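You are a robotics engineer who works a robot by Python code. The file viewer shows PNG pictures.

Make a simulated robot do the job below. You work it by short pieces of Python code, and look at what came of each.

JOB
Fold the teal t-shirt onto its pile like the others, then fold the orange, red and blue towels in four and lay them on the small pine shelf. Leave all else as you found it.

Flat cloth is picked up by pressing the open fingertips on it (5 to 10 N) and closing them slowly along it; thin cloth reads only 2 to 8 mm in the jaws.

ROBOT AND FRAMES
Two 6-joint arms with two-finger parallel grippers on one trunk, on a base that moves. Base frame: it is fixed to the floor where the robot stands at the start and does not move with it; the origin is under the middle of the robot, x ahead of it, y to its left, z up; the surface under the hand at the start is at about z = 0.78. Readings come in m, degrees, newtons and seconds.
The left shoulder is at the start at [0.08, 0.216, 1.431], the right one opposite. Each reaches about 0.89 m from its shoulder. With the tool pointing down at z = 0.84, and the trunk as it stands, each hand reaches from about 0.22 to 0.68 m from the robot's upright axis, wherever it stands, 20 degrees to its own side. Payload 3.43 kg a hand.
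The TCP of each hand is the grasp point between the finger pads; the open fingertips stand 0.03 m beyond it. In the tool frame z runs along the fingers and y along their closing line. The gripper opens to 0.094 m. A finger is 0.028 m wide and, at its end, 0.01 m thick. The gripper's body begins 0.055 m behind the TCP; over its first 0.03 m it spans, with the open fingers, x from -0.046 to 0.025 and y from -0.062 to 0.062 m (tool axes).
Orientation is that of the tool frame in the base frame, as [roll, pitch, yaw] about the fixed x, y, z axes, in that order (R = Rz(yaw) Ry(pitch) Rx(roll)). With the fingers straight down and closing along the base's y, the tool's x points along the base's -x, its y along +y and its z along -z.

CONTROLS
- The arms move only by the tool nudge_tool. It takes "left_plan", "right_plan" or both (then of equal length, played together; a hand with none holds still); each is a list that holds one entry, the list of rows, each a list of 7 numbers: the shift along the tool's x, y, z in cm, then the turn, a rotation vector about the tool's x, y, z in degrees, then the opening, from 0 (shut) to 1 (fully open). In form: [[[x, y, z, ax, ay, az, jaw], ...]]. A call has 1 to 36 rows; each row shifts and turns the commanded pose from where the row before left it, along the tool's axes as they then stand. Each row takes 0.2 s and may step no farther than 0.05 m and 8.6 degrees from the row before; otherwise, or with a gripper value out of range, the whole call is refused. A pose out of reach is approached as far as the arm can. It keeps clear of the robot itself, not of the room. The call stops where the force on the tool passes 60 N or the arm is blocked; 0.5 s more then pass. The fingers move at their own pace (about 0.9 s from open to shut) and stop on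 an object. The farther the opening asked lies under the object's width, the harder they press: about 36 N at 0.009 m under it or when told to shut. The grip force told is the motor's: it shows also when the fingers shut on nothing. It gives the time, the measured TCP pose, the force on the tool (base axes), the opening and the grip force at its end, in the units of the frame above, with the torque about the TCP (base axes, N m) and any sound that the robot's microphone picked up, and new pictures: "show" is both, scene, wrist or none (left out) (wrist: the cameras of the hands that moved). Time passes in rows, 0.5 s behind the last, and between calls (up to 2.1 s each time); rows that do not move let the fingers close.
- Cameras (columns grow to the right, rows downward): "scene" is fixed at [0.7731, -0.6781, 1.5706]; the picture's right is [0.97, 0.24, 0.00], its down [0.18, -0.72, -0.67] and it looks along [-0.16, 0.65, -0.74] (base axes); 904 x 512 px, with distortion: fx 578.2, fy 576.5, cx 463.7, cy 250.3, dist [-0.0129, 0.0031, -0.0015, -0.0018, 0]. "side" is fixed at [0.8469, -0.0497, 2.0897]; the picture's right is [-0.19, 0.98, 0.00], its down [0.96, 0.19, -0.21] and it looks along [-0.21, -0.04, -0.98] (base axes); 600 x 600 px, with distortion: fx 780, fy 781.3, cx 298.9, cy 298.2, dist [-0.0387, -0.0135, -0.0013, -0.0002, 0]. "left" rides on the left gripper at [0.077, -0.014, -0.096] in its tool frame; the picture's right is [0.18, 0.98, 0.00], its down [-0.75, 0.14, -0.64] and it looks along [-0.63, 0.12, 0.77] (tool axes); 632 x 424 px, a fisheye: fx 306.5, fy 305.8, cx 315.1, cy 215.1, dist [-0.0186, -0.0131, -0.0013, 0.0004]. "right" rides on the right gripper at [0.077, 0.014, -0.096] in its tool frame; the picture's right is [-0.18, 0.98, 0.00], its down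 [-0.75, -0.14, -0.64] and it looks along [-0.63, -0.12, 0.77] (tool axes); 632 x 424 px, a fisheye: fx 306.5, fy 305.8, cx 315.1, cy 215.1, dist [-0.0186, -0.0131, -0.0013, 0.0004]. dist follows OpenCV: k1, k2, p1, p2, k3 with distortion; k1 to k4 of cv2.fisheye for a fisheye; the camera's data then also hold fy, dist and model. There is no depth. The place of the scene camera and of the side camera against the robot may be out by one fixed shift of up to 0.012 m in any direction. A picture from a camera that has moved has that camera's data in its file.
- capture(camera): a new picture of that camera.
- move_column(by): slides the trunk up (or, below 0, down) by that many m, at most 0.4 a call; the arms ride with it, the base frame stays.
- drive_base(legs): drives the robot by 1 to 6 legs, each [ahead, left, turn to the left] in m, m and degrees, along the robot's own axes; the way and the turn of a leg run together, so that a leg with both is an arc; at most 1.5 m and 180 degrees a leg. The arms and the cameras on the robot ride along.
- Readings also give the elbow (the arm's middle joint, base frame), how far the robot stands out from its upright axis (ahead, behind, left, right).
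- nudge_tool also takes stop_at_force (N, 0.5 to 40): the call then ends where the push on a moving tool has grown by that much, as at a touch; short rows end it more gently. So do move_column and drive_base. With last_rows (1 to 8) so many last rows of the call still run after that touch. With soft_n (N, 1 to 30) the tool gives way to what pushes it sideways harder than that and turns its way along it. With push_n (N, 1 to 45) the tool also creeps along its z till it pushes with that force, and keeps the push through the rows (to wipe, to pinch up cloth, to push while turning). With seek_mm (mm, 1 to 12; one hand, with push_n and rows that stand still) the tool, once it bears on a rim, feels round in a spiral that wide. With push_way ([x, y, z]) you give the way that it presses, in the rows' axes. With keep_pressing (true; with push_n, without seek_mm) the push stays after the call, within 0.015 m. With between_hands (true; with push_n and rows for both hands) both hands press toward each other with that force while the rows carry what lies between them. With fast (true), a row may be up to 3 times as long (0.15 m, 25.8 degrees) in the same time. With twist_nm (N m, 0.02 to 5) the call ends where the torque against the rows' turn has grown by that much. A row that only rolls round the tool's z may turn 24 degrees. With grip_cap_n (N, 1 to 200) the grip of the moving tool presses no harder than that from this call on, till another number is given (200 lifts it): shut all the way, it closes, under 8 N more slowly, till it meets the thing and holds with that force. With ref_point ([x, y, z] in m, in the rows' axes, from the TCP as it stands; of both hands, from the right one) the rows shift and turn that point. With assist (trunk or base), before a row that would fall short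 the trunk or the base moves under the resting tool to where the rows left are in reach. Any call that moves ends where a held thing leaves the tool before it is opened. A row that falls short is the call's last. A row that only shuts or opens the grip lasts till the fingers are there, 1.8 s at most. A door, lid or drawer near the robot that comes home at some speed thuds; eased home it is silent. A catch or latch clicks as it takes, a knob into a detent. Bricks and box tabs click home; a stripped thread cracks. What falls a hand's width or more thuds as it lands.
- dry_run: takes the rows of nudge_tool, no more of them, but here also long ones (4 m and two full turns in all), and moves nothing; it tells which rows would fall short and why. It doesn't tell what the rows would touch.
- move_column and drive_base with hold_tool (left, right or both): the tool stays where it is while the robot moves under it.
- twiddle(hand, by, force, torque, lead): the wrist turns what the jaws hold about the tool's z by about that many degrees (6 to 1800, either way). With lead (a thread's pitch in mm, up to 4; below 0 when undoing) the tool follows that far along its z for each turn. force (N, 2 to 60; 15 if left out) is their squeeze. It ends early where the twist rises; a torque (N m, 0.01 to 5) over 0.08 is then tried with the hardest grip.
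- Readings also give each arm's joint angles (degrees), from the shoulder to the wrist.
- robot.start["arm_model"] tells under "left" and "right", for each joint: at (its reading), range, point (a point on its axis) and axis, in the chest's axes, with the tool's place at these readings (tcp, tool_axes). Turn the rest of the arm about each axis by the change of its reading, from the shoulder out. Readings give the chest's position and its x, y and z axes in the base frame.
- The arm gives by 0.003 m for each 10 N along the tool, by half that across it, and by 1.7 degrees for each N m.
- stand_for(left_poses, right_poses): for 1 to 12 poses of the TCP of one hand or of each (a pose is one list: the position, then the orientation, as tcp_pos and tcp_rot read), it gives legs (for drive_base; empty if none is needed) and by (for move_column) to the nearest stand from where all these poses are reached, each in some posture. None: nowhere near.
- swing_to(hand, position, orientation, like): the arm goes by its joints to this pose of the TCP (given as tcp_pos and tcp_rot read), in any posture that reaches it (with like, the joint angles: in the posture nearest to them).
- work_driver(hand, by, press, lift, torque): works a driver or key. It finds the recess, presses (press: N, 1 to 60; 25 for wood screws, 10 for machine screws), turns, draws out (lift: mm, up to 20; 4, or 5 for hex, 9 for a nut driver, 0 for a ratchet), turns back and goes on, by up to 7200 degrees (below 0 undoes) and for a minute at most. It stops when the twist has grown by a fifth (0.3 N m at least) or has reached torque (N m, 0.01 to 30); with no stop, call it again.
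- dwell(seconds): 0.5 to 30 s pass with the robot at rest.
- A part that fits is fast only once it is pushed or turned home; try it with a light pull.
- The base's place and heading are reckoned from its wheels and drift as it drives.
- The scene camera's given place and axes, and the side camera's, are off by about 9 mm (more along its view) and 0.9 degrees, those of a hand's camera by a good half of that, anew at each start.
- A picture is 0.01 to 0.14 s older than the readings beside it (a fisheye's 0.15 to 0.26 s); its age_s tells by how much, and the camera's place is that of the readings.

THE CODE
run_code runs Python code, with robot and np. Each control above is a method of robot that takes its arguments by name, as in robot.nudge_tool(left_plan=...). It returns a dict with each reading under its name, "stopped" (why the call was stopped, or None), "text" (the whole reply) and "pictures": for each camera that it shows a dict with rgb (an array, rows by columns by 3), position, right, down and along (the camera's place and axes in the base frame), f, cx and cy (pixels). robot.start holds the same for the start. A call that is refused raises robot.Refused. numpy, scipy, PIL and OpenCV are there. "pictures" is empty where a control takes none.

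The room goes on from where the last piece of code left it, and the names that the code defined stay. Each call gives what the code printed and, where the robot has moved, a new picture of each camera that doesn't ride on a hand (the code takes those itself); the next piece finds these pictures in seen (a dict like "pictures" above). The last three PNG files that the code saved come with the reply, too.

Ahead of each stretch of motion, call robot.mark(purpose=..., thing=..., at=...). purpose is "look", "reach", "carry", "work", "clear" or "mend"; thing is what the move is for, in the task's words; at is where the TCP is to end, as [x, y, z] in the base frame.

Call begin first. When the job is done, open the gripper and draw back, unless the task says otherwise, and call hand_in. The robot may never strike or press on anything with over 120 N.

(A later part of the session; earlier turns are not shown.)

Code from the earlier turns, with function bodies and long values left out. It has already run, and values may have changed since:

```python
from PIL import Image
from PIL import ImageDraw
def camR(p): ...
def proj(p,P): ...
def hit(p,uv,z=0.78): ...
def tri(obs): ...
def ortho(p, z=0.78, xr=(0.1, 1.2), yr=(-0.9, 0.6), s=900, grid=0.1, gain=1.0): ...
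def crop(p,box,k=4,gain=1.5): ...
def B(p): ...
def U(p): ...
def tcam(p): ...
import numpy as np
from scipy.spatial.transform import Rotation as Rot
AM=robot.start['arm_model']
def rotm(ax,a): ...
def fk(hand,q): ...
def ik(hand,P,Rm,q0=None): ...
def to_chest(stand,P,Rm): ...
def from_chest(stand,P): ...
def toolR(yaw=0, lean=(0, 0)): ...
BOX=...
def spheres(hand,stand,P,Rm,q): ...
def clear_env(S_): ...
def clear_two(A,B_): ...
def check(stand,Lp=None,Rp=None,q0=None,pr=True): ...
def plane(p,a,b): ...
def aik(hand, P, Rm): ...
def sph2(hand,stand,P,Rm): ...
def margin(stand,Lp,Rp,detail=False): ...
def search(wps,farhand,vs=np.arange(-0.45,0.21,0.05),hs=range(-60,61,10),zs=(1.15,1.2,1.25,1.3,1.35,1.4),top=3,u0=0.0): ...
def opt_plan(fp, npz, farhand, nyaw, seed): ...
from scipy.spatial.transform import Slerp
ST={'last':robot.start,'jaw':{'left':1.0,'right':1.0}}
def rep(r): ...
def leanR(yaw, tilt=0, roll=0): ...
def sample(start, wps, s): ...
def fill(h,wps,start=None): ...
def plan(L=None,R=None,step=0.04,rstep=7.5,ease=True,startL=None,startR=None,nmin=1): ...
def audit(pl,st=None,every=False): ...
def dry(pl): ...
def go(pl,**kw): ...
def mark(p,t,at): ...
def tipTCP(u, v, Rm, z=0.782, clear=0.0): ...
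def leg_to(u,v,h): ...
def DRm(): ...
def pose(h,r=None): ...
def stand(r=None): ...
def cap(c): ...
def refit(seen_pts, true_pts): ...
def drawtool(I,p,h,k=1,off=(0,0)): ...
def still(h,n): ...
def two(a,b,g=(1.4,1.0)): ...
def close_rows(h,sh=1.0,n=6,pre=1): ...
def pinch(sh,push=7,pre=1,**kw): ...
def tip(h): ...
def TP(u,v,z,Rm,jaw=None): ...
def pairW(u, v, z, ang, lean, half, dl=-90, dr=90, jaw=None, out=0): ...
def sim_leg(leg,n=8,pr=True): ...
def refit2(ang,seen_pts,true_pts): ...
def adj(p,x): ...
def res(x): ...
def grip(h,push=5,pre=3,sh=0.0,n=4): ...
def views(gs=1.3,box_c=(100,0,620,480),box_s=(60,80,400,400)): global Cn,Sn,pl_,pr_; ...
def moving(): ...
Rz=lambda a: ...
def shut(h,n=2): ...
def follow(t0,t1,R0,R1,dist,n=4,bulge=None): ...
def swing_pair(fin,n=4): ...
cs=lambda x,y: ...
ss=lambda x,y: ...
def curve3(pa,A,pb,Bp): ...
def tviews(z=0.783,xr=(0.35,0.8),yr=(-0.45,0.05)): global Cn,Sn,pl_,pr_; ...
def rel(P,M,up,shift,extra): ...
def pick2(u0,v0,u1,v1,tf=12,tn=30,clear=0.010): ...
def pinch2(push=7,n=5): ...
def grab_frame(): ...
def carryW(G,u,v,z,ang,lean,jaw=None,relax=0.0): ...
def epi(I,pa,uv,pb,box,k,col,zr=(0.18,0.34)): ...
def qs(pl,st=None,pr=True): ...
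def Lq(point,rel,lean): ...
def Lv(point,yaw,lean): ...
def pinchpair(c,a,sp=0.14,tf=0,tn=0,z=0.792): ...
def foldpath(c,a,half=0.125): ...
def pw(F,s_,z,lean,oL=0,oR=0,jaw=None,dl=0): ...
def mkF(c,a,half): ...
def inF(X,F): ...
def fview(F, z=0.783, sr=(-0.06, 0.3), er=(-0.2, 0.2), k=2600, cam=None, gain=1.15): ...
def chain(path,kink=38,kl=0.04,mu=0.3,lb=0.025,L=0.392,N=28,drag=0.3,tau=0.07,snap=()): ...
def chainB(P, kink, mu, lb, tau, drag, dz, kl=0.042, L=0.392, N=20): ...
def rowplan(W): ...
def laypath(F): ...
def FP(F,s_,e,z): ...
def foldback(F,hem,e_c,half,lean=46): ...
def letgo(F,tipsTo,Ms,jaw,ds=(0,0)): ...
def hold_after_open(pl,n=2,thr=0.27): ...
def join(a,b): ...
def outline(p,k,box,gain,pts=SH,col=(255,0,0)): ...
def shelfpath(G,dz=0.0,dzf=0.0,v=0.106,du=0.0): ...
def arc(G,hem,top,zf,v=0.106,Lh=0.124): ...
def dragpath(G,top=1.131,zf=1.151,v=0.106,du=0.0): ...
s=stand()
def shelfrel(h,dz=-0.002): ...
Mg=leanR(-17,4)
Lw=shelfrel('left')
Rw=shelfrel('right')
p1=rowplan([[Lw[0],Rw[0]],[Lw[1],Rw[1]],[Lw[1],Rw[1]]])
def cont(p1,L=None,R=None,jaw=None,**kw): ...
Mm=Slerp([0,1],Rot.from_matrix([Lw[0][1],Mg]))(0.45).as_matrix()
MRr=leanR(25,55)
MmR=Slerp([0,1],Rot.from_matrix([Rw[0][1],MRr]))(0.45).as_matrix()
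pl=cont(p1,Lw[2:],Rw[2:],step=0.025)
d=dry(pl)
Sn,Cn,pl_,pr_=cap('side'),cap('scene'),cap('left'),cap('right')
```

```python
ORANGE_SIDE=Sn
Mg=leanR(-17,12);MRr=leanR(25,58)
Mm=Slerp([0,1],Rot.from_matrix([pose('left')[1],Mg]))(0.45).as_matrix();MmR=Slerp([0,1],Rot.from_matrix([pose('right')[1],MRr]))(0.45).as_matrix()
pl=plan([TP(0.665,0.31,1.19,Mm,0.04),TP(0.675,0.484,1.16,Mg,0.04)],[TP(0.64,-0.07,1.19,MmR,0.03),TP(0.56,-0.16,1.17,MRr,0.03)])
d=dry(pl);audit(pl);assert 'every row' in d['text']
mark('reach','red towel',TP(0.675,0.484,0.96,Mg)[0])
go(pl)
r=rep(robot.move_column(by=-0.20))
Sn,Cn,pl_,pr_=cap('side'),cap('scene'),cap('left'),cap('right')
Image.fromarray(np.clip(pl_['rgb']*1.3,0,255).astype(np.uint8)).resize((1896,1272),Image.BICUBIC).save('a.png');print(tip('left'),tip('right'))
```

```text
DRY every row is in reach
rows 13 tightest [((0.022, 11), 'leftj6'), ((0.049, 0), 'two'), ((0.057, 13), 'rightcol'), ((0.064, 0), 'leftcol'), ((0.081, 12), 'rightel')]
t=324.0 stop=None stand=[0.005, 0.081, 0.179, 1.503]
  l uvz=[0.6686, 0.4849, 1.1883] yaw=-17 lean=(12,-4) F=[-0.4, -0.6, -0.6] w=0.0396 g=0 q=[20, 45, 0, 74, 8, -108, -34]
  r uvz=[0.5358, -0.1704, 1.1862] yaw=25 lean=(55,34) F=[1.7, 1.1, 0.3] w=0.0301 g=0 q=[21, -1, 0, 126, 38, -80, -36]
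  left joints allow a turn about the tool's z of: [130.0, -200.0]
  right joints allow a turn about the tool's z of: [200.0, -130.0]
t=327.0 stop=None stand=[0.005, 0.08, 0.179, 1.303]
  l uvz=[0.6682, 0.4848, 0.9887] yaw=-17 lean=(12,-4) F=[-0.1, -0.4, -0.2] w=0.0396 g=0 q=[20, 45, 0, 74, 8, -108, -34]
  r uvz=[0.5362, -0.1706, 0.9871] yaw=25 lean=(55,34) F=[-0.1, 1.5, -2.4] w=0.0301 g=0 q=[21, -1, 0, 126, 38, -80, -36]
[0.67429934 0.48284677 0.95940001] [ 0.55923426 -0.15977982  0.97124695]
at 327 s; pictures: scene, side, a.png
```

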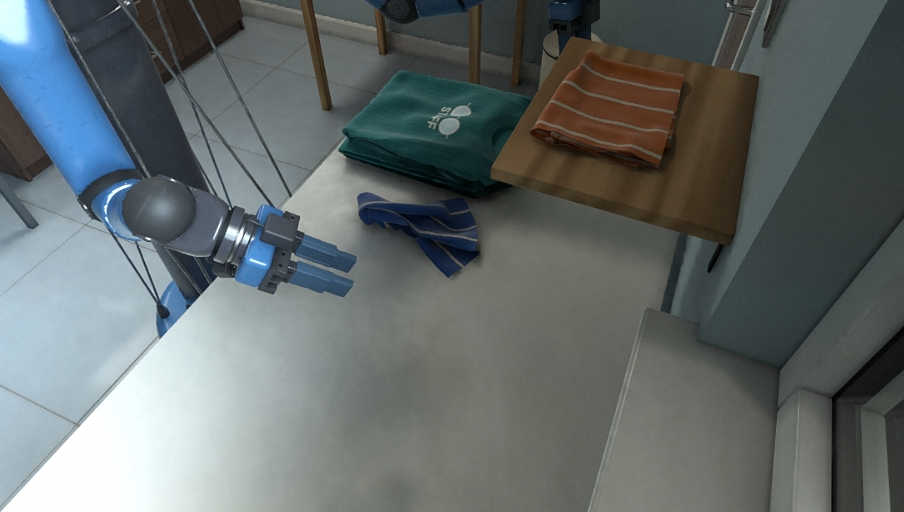

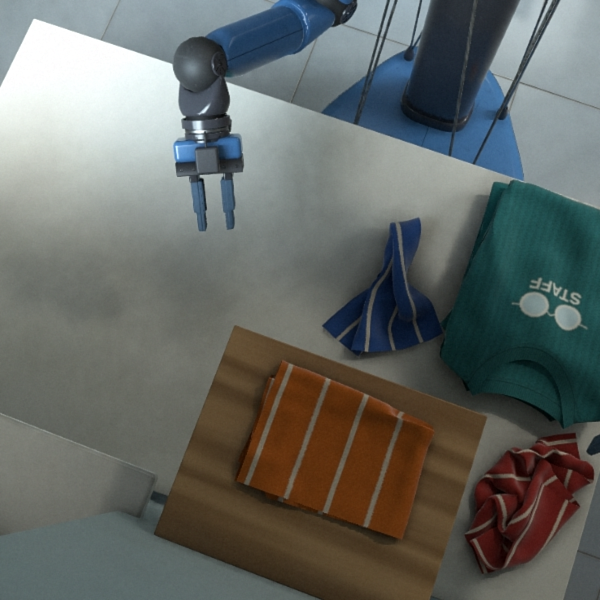

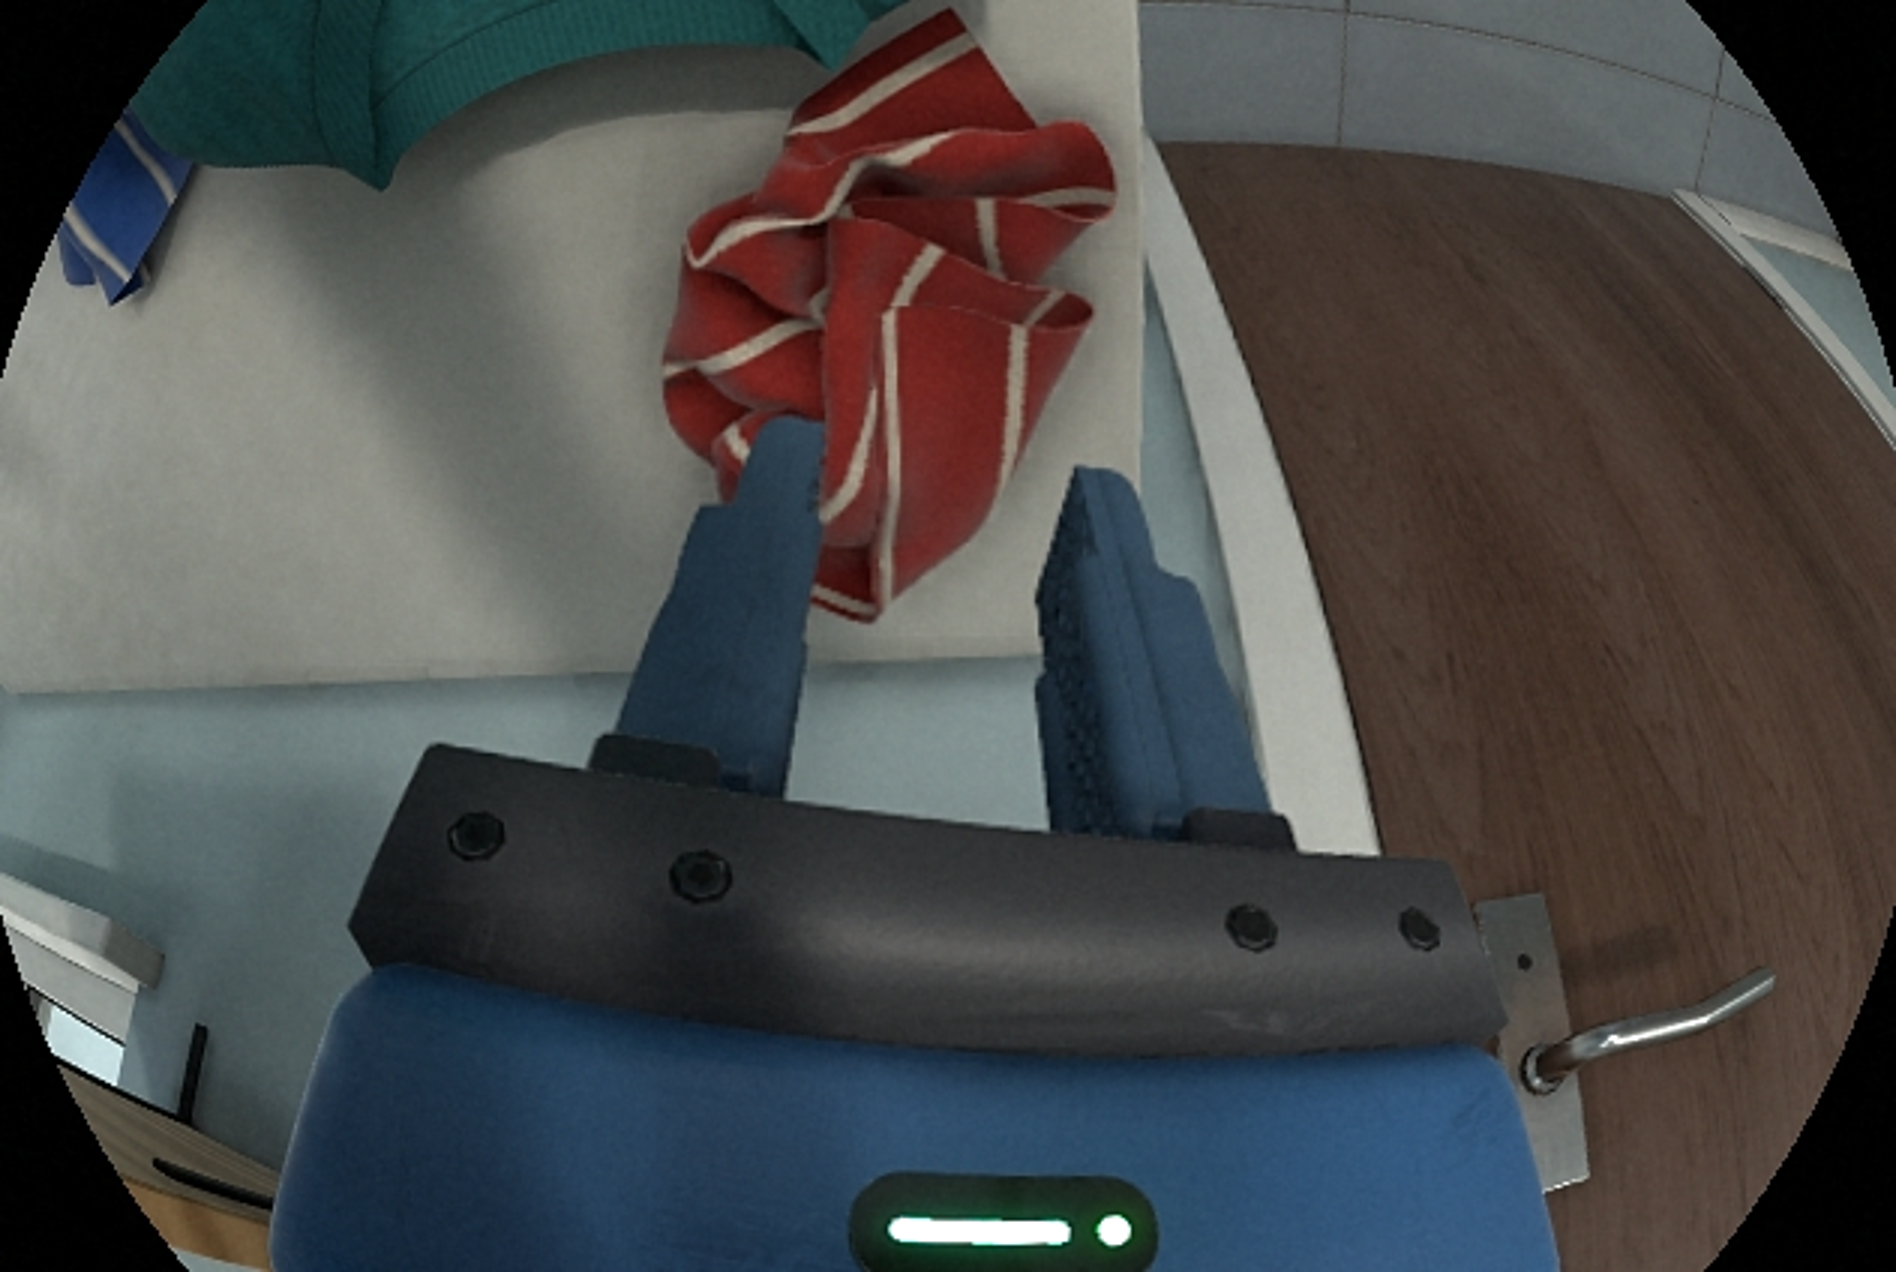

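```python
def sp(x,y): return (440+(x+.5)/8-.5,400+(y+.5)/8-.5)
def lp(x,y): return ((x+.5)/3-.5,(y+.5)/3-.5)
for nm,a,b in (('cornerA',sp(1085,263),lp(950,7)),('stripe end',sp(1093,322),lp(970,40)),('collar L',sp(990,230),lp(835,70)),('loop stripe end',sp(1228,645),lp(1113,197)),('stripe',sp(935,615),lp(938,252)),('stripe2',sp(1018,803),lp(1018,325)),('ridge stripe end',sp(1020,432),lp(957,130)),('stripe at fold',sp(780,332),lp(790,132))):
    X,e=tri([(Sn,a),(pl_,b)]);print(nm,X.round(4),np.round(e[0],4),'| L on table',hit(pl_,b,0.783).round(3),'| S on table',hit(Sn,a,0.783).round(3))
ortho(pl_,z=0.783,xr=(0.60,0.80),yr=(0.38,0.58),s=5000,grid=0.01,gain=1.5).save('a.png')
I=crop(Sn,(440,400,600,590),6,1.6);drawtool(I,Sn,'left',6,(440,400));I.save('b.png')
I=crop(Sn,(140,100,280,260),6,1.3);drawtool(I,Sn,'right',6,(140,100));I.save('c.png')
```

```text
cornerA [0.6312 0.4856 0.7942] 0.0048 | L on table [0.63  0.482 0.783] | S on table [0.633 0.493 0.783]
stripe end [0.6423 0.4903 0.7939] 0.0049 | L on table [0.642 0.486 0.783] | S on table [0.644 0.498 0.783]
collar L [0.6376 0.4557 0.829 ] 0.0037 | L on table [0.647 0.444 0.783] | S on table [0.633 0.472 0.783]
loop stripe end [0.6969 0.5314 0.7963] 0.0063 | L on table [0.7   0.527 0.783] | S on table [0.698 0.542 0.783]
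stripe [0.7113 0.4735 0.8006] 0.0049 | L on table [0.717 0.468 0.783] | S on table [0.712 0.483 0.783]
stripe2 [0.7415 0.4981 0.8012] 0.0061 | L on table [0.749 0.492 0.783] | S on table [0.743 0.51  0.783]
ridge stripe end [0.6702 0.4826 0.7956] 0.0035 | L on table [0.672 0.479 0.783] | S on table [0.671 0.489 0.783]
stripe at fold [0.6661 0.4313 0.792 ] 0.004 | L on table [0.666 0.426 0.783] | S on table [0.668 0.437 0.783]
at 327 s; pictures: a.png, b.png, c.png
```

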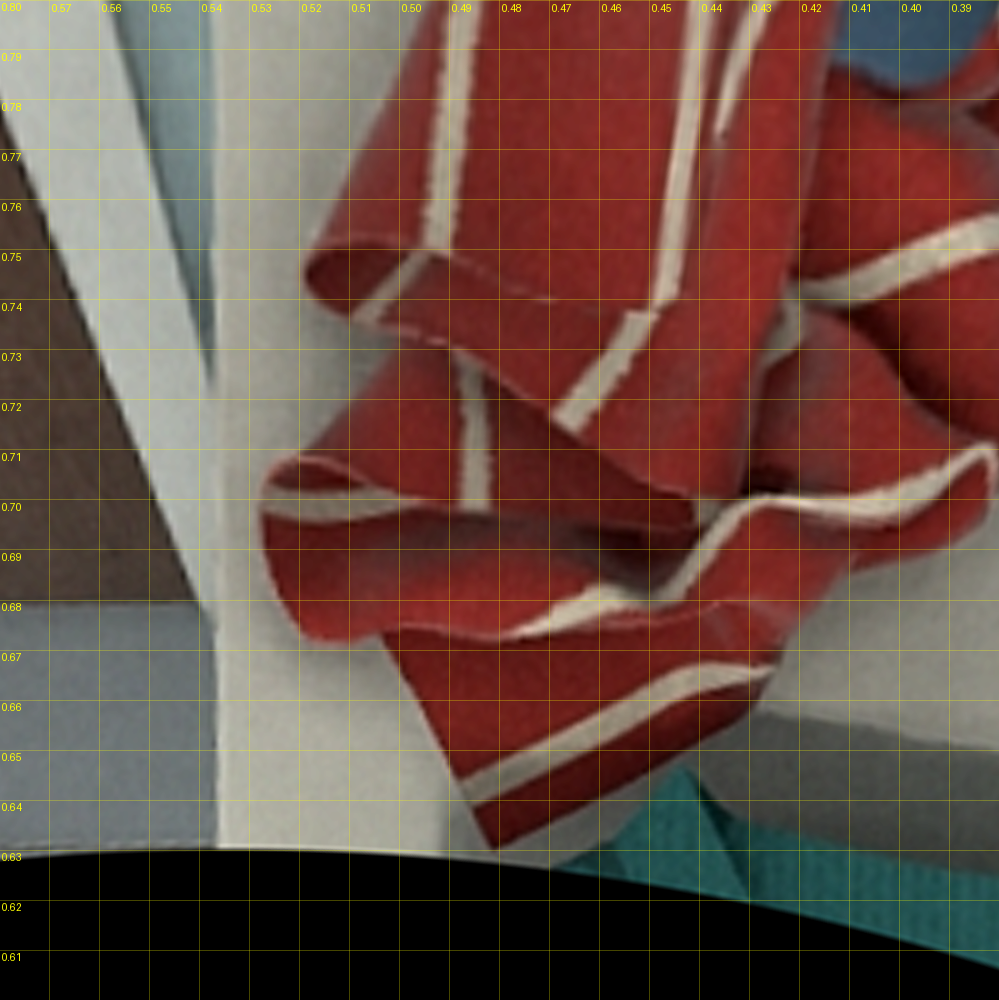

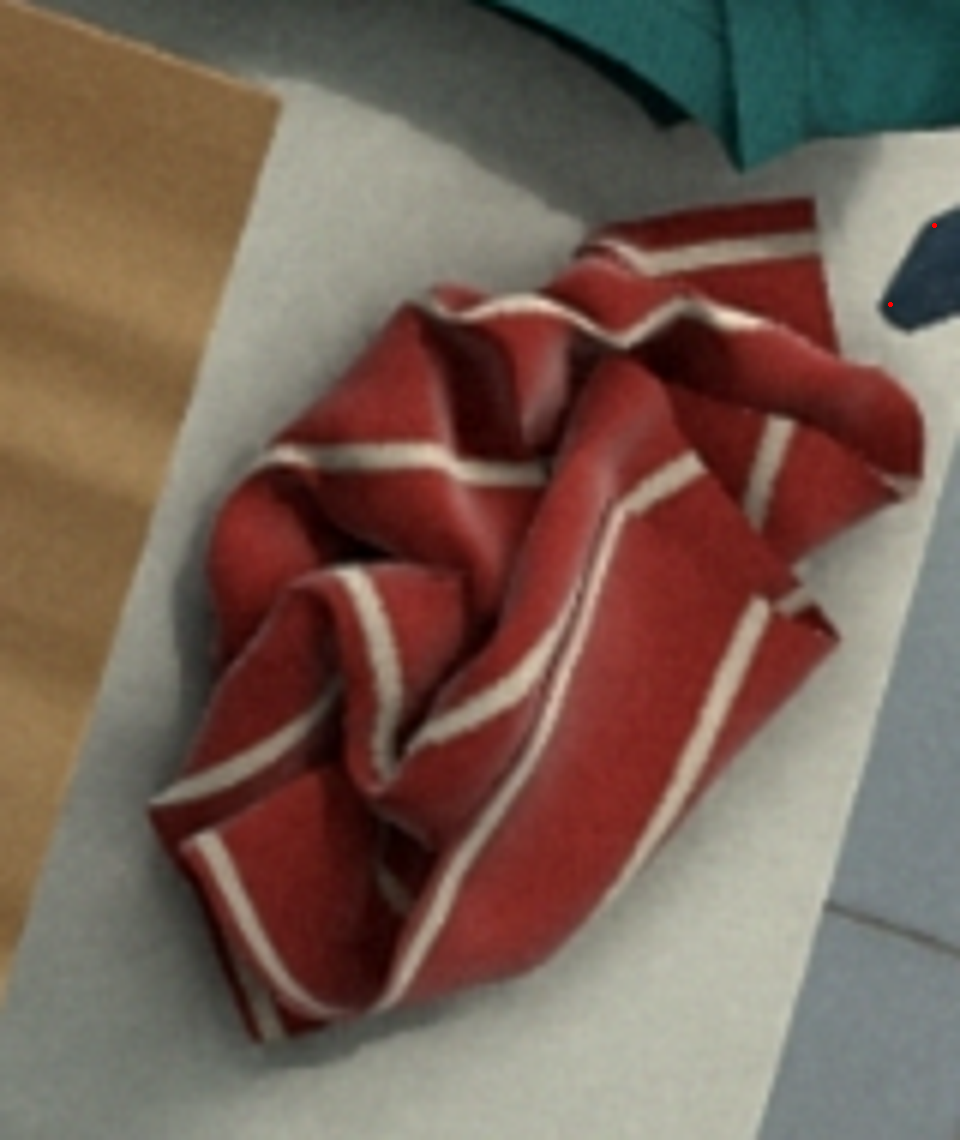

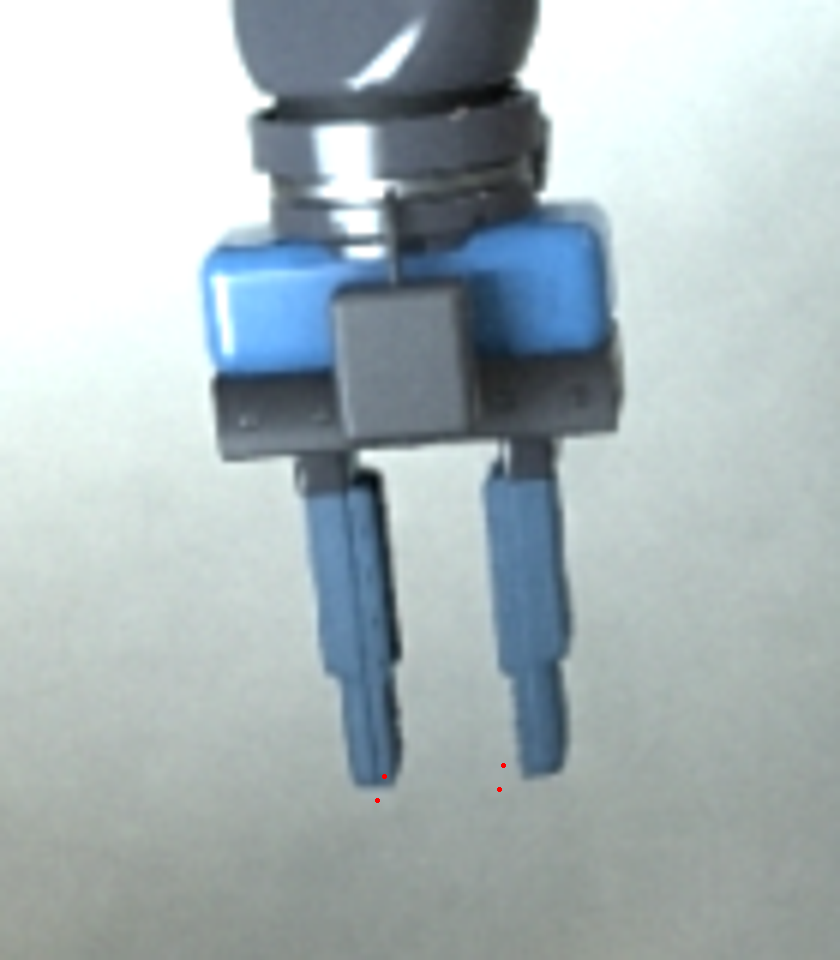

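```python
Mg=leanR(-3,-1);Pg=tipTCP(0.652,0.481,Mg)
pl=plan([(Pg+[0.002,0,0.10],leanR(-6,1),0.036),(Pg+[0,0,0.055],Mg,0.036)],None)
d=dry(pl);audit(pl);assert 'every row' in d['text']
mark('reach','red towel',Pg)
go(pl)
Sn,pl_=cap('side'),cap('left')
I=crop(pl_,(150,0,480,280),4,1.6);D=ImageDraw.Draw(I)
for sy in(-1,1):
    for y0,y1 in((0.018,0.028),):
        q_=[Pg+Mg@[x,sy*y,0.03] for x,y in((-0.014,y0),(0.014,y0),(0.014,y1),(-0.014,y1),(-0.014,y0))]
        D.line([tuple((proj(pl_,x)-[150,0]+.5)*4) for x in q_],fill=(255,255,0),width=2)
I.save('a.png');crop(Sn,(440,400,600,590),6,1.6).save('b.png');ortho(pl_,z=0.783,xr=(0.60,0.74),yr=(0.40,0.56),s=6000,grid=0.01,gain=1.5).save('c.png');print(tip('left'),pl_['position'])
```

```text
DRY every row is in reach
rows 5 tightest [((0.027, 0), 'leftj6'), ((0.038, 5), 'leftreach'), ((0.057, 0), 'rightcol'), ((0.081, 0), 'rightel')]
t=328.5 stop=None stand=[0.005, 0.08, 0.179, 1.303]
  l uvz=[0.653, 0.481, 0.8671] yaw=-3 lean=(-1,0) F=[-2.9, 0.8, 0.4] w=0.0366 g=0 q=[18, 45, 0, 52, 0, -98, -21]
  r uvz=[0.5365, -0.1703, 0.9865] yaw=25 lean=(55,34) F=[-0.6, 0.7, -2.0] w=0.0301 g=0 q=[21, -1, 0, 126, 38, -80, -36]
  left joints allow a turn about the tool's z of: [150.0, -190.0]
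[0.65238781 0.4811203  0.83710557] [0.57818082 0.47057549 0.9646    ]
at 329 s; pictures: scene, side, a.png, b.png, c.png
```

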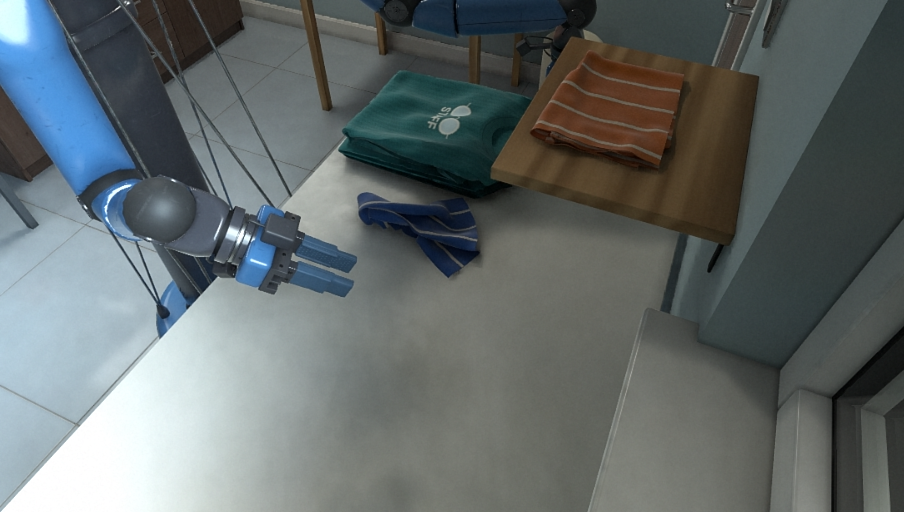

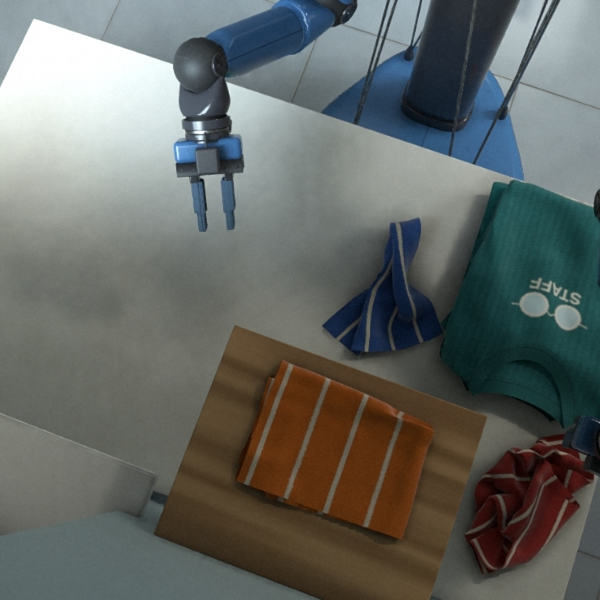

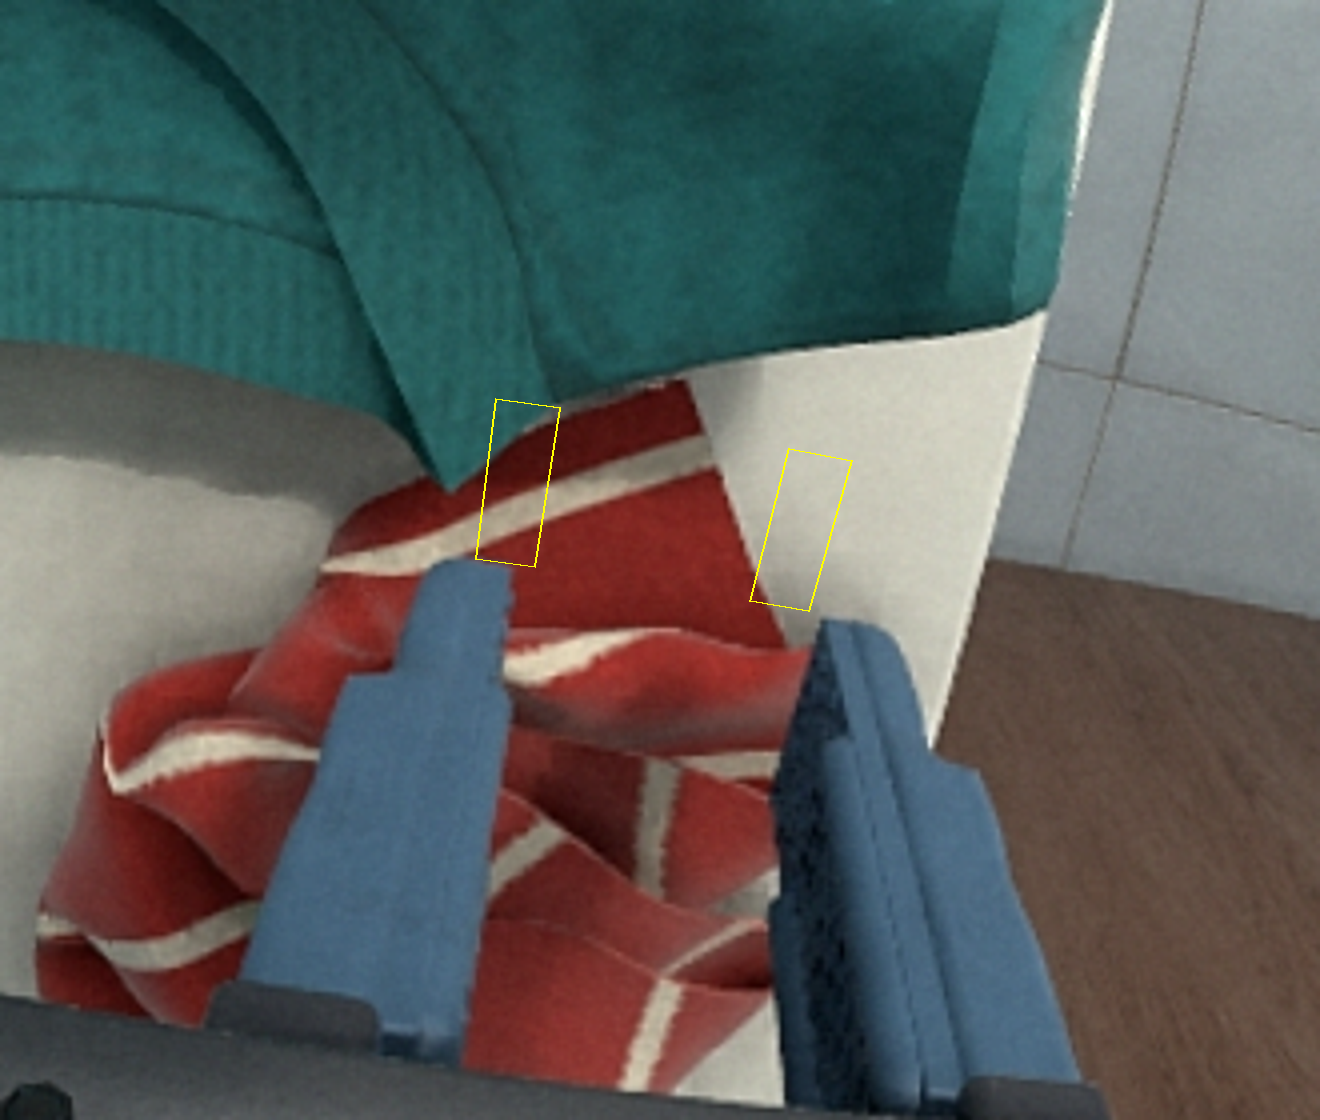

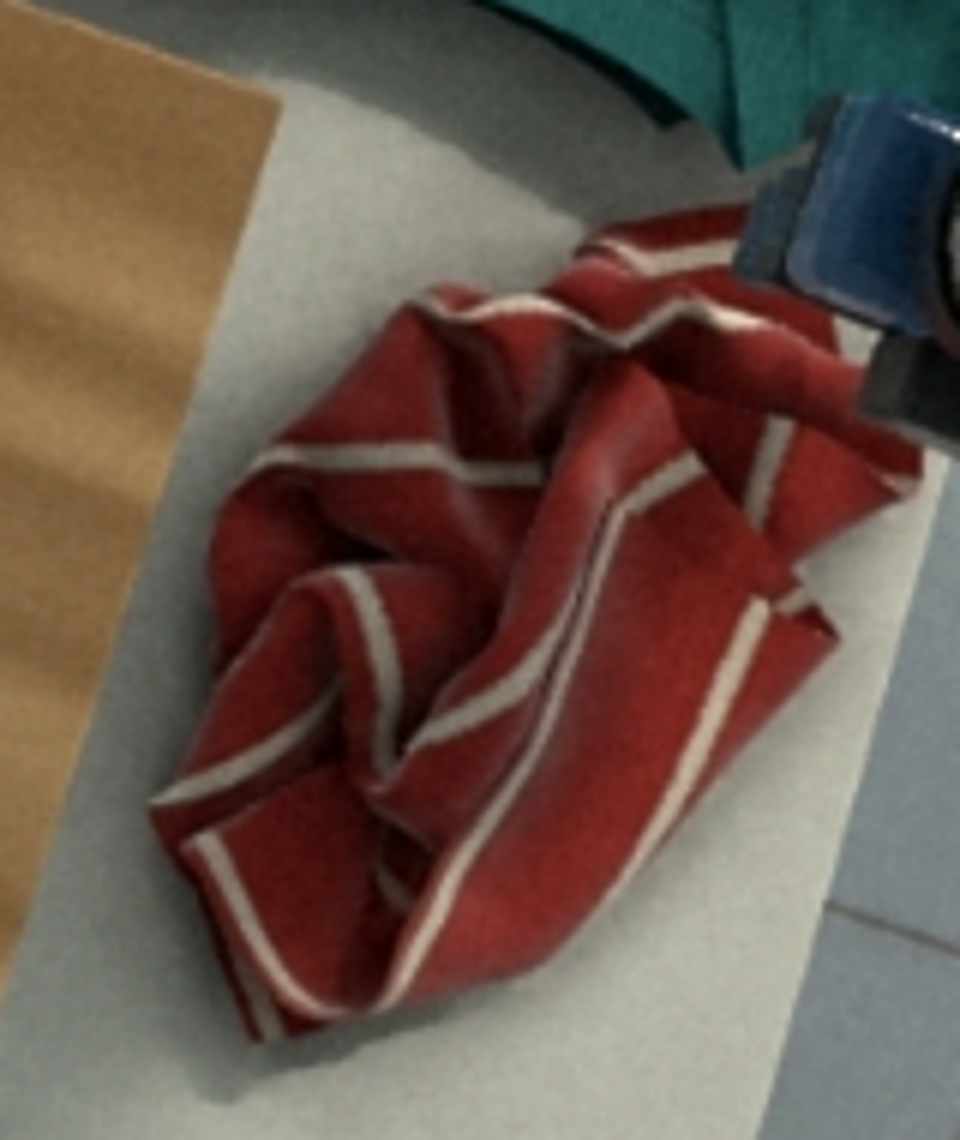

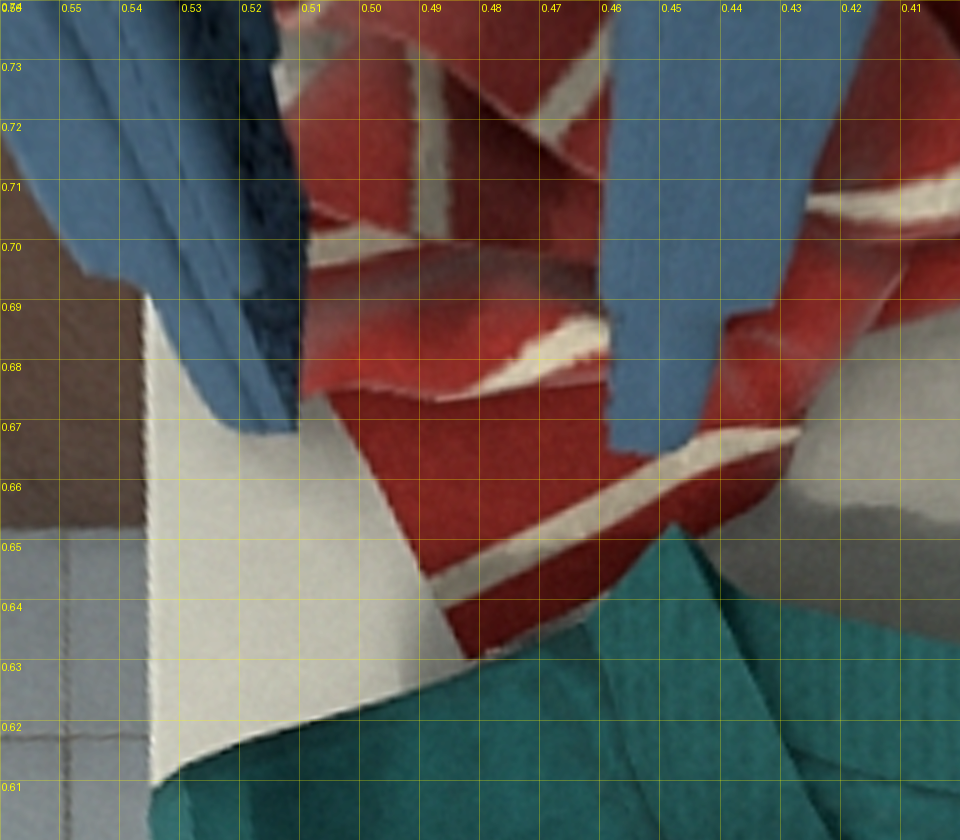

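```python
Pg=tipTCP(0.655,0.480,Mg)
pl=plan([(Pg+[0.001,0,0.035],Mg,0.036),(Pg+[0,0,0.002],Mg,0.036)],None,step=0.02)
go(pl)
grip('left')
Sn,pl_=cap('side'),cap('left');crop(pl_,(150,0,480,280),4,1.6).save('a.png');print(tip('left'))
```

```text
t=330.1 stop=None stand=[0.005, 0.08, 0.179, 1.303]
  l uvz=[0.6555, 0.48, 0.8139] yaw=-3 lean=(-1,0) F=[0.1, 0.3, -0.6] w=0.0356 g=0 q=[18, 47, 0, 38, 0, -86, -21]
  r uvz=[0.5365, -0.1703, 0.9864] yaw=25 lean=(55,34) F=[-0.6, 0.8, -2.1] w=0.0301 g=0 q=[21, -1, 0, 126, 38, -80, -36]
  left joints allow a turn about the tool's z of: [150.0, -190.0]
t=331.2 stop=None stand=[0.004, 0.08, 0.173, 1.303]
  l uvz=[0.6554, 0.4801, 0.8111] yaw=-3 lean=(-1,0) F=[-2.0, -1.5, 6.6] w=0.0356 g=0 q=[18, 47, 0, 37, 0, -85, -21]
  r uvz=[0.5353, -0.1713, 0.9866] yaw=25 lean=(56,34) F=[-1.0, 0.3, -1.0] w=0.0301 g=0 q=[21, -1, 0, 126, 38, -80, -36]
  left_mean force: [-1.25, 0.06, 2.76]
  right_mean force: [-0.57, 0.79, -1.75]
  left joints allow a turn about the tool's z of: [150.0, -190.0]
t=337.9 stop=None stand=[0.004, 0.08, 0.179, 1.303]
  l uvz=[0.656, 0.4802, 0.8112] yaw=-3 lean=(-1,0) F=[-1.2, 0.1, 8.2] w=0.0075 g=10 q=[18, 47, 0, 37, -1, -85, -20]
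  r uvz=[0.5353, -0.1711, 0.9869] yaw=25 lean=(55,34) F=[-0.8, 0.3, -1.0] w=0.0301 g=0 q=[21, -1, 0, 126, 38, -80, -36]
  left_mean force: [-1.54, -0.08, 7.92]
  right_mean force: [-0.75, 0.48, -0.97]
  left joints allow a turn about the tool's z of: [150.0, -190.0]
[0.65551014 0.4803812  0.78120498]
at 338 s; pictures: scene, side, a.png
```

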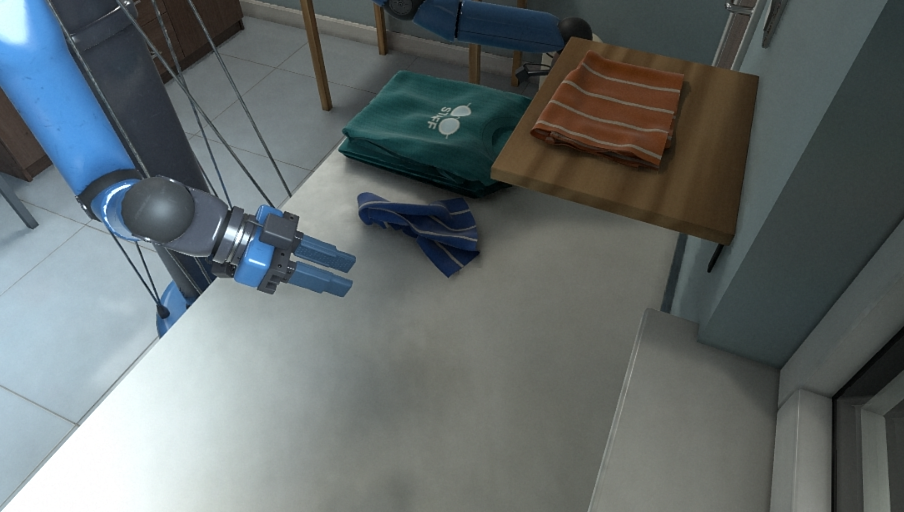

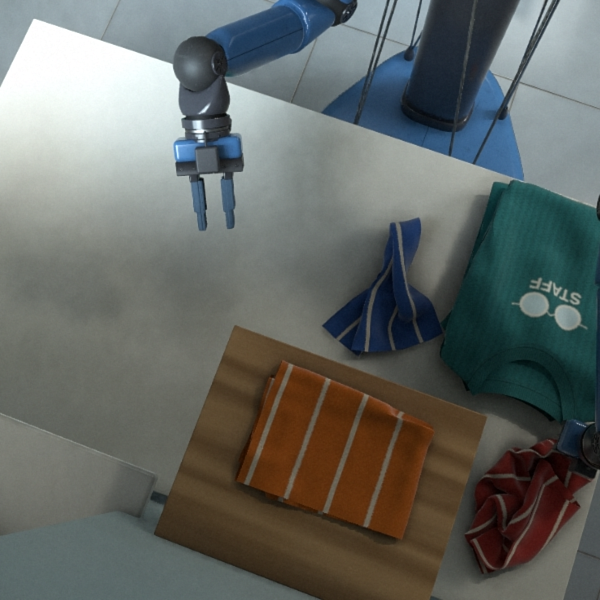

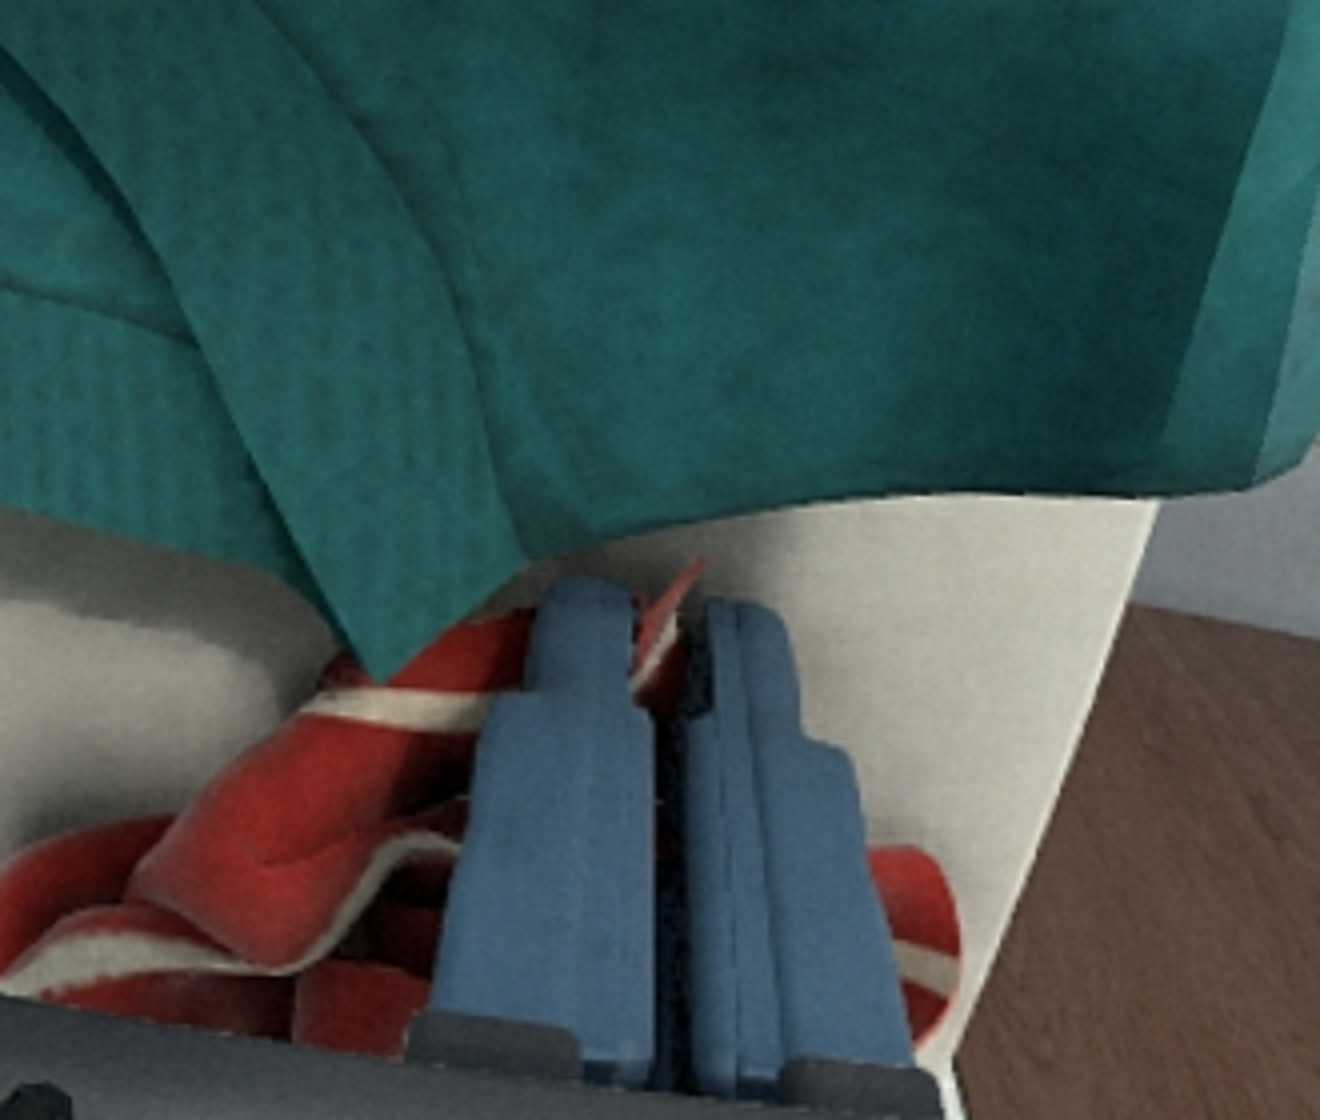

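```python
print(ST['last']['text'])
r=rep(robot.nudge_tool(left_plan=[[[0,0,-0.3,0,0,0,0.0],[0,0,-0.1,0,0,0,0.0]]]))
pl_=cap('left');crop(pl_,(150,0,480,280),4,1.6).save('a.png');print(tip('left'))
```

```text
time: 337.9
left_tcp_pos: [0.727, 0.3947, 0.8112]
left_tcp_rot: [179.7, -1.0, 168.3]
left_contact_force: [-1.2, 0.3, 8.2]
left_mean force: [-1.54, -0.08, 7.92]
left_moment: [0.07, -0.16, -0.01]
left_grip_width: 0.0075
left_grip_force: 10.5
left_joint angles: [17.5, 47.4, 0.0, 36.7, -0.7, -84.9, -20.5]
left_elbow: [0.422, 0.345, 1.085]
right_tcp_pos: [0.5081, -0.2305, 0.9869]
right_tcp_rot: [179.8, 58.1, -163.9]
right_contact_force: [-0.7, 0.4, -1.0]
right_mean force: [-0.75, 0.48, -0.97]
right_moment: [0.26, -0.35, -0.11]
right_grip_width: 0.0301
right_grip_force: 0.1
right_joint angles: [20.7, -0.7, 0.0, 126.3, 38.0, -80.0, -36.0]
right_elbow: [0.098, -0.142, 0.94]
left joints allow a turn about the tool's z of: [150.0, -190.0]
trunk travel left (down, up): [-0.634, 0.206]
robot x, y, heading: [0.0238, 0.0999, -8.7]
stands out: [0.7, 0.37, 0.45, 0.39]
chest position: [0.0216, 0.0988, 1.3029]
chest axes: [[0.9887, -0.1499, 0.0008], [0.1499, 0.9887, 0.0005], [-0.0008, -0.0003, 1.0]]
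t=338.8 stop=None stand=[0.005, 0.08, 0.179, 1.303]
  l uvz=[0.6552, 0.4804, 0.8116] yaw=-3 lean=(-1,0) F=[0.7, 0.1, 0.9] w=0.0021 g=36 q=[18, 47, 0, 38, -1, -86, -21]
  r uvz=[0.5361, -0.1708, 0.9867] yaw=25 lean=(55,34) F=[0.2, 0.9, -1.6] w=0.0301 g=0 q=[21, -1, 0, 126, 38, -80, -36]
  left joints allow a turn about the tool's z of: [150.0, -190.0]
[0.65467399 0.48055618 0.78160498]
at 339 s; pictures: scene, side, a.png
```

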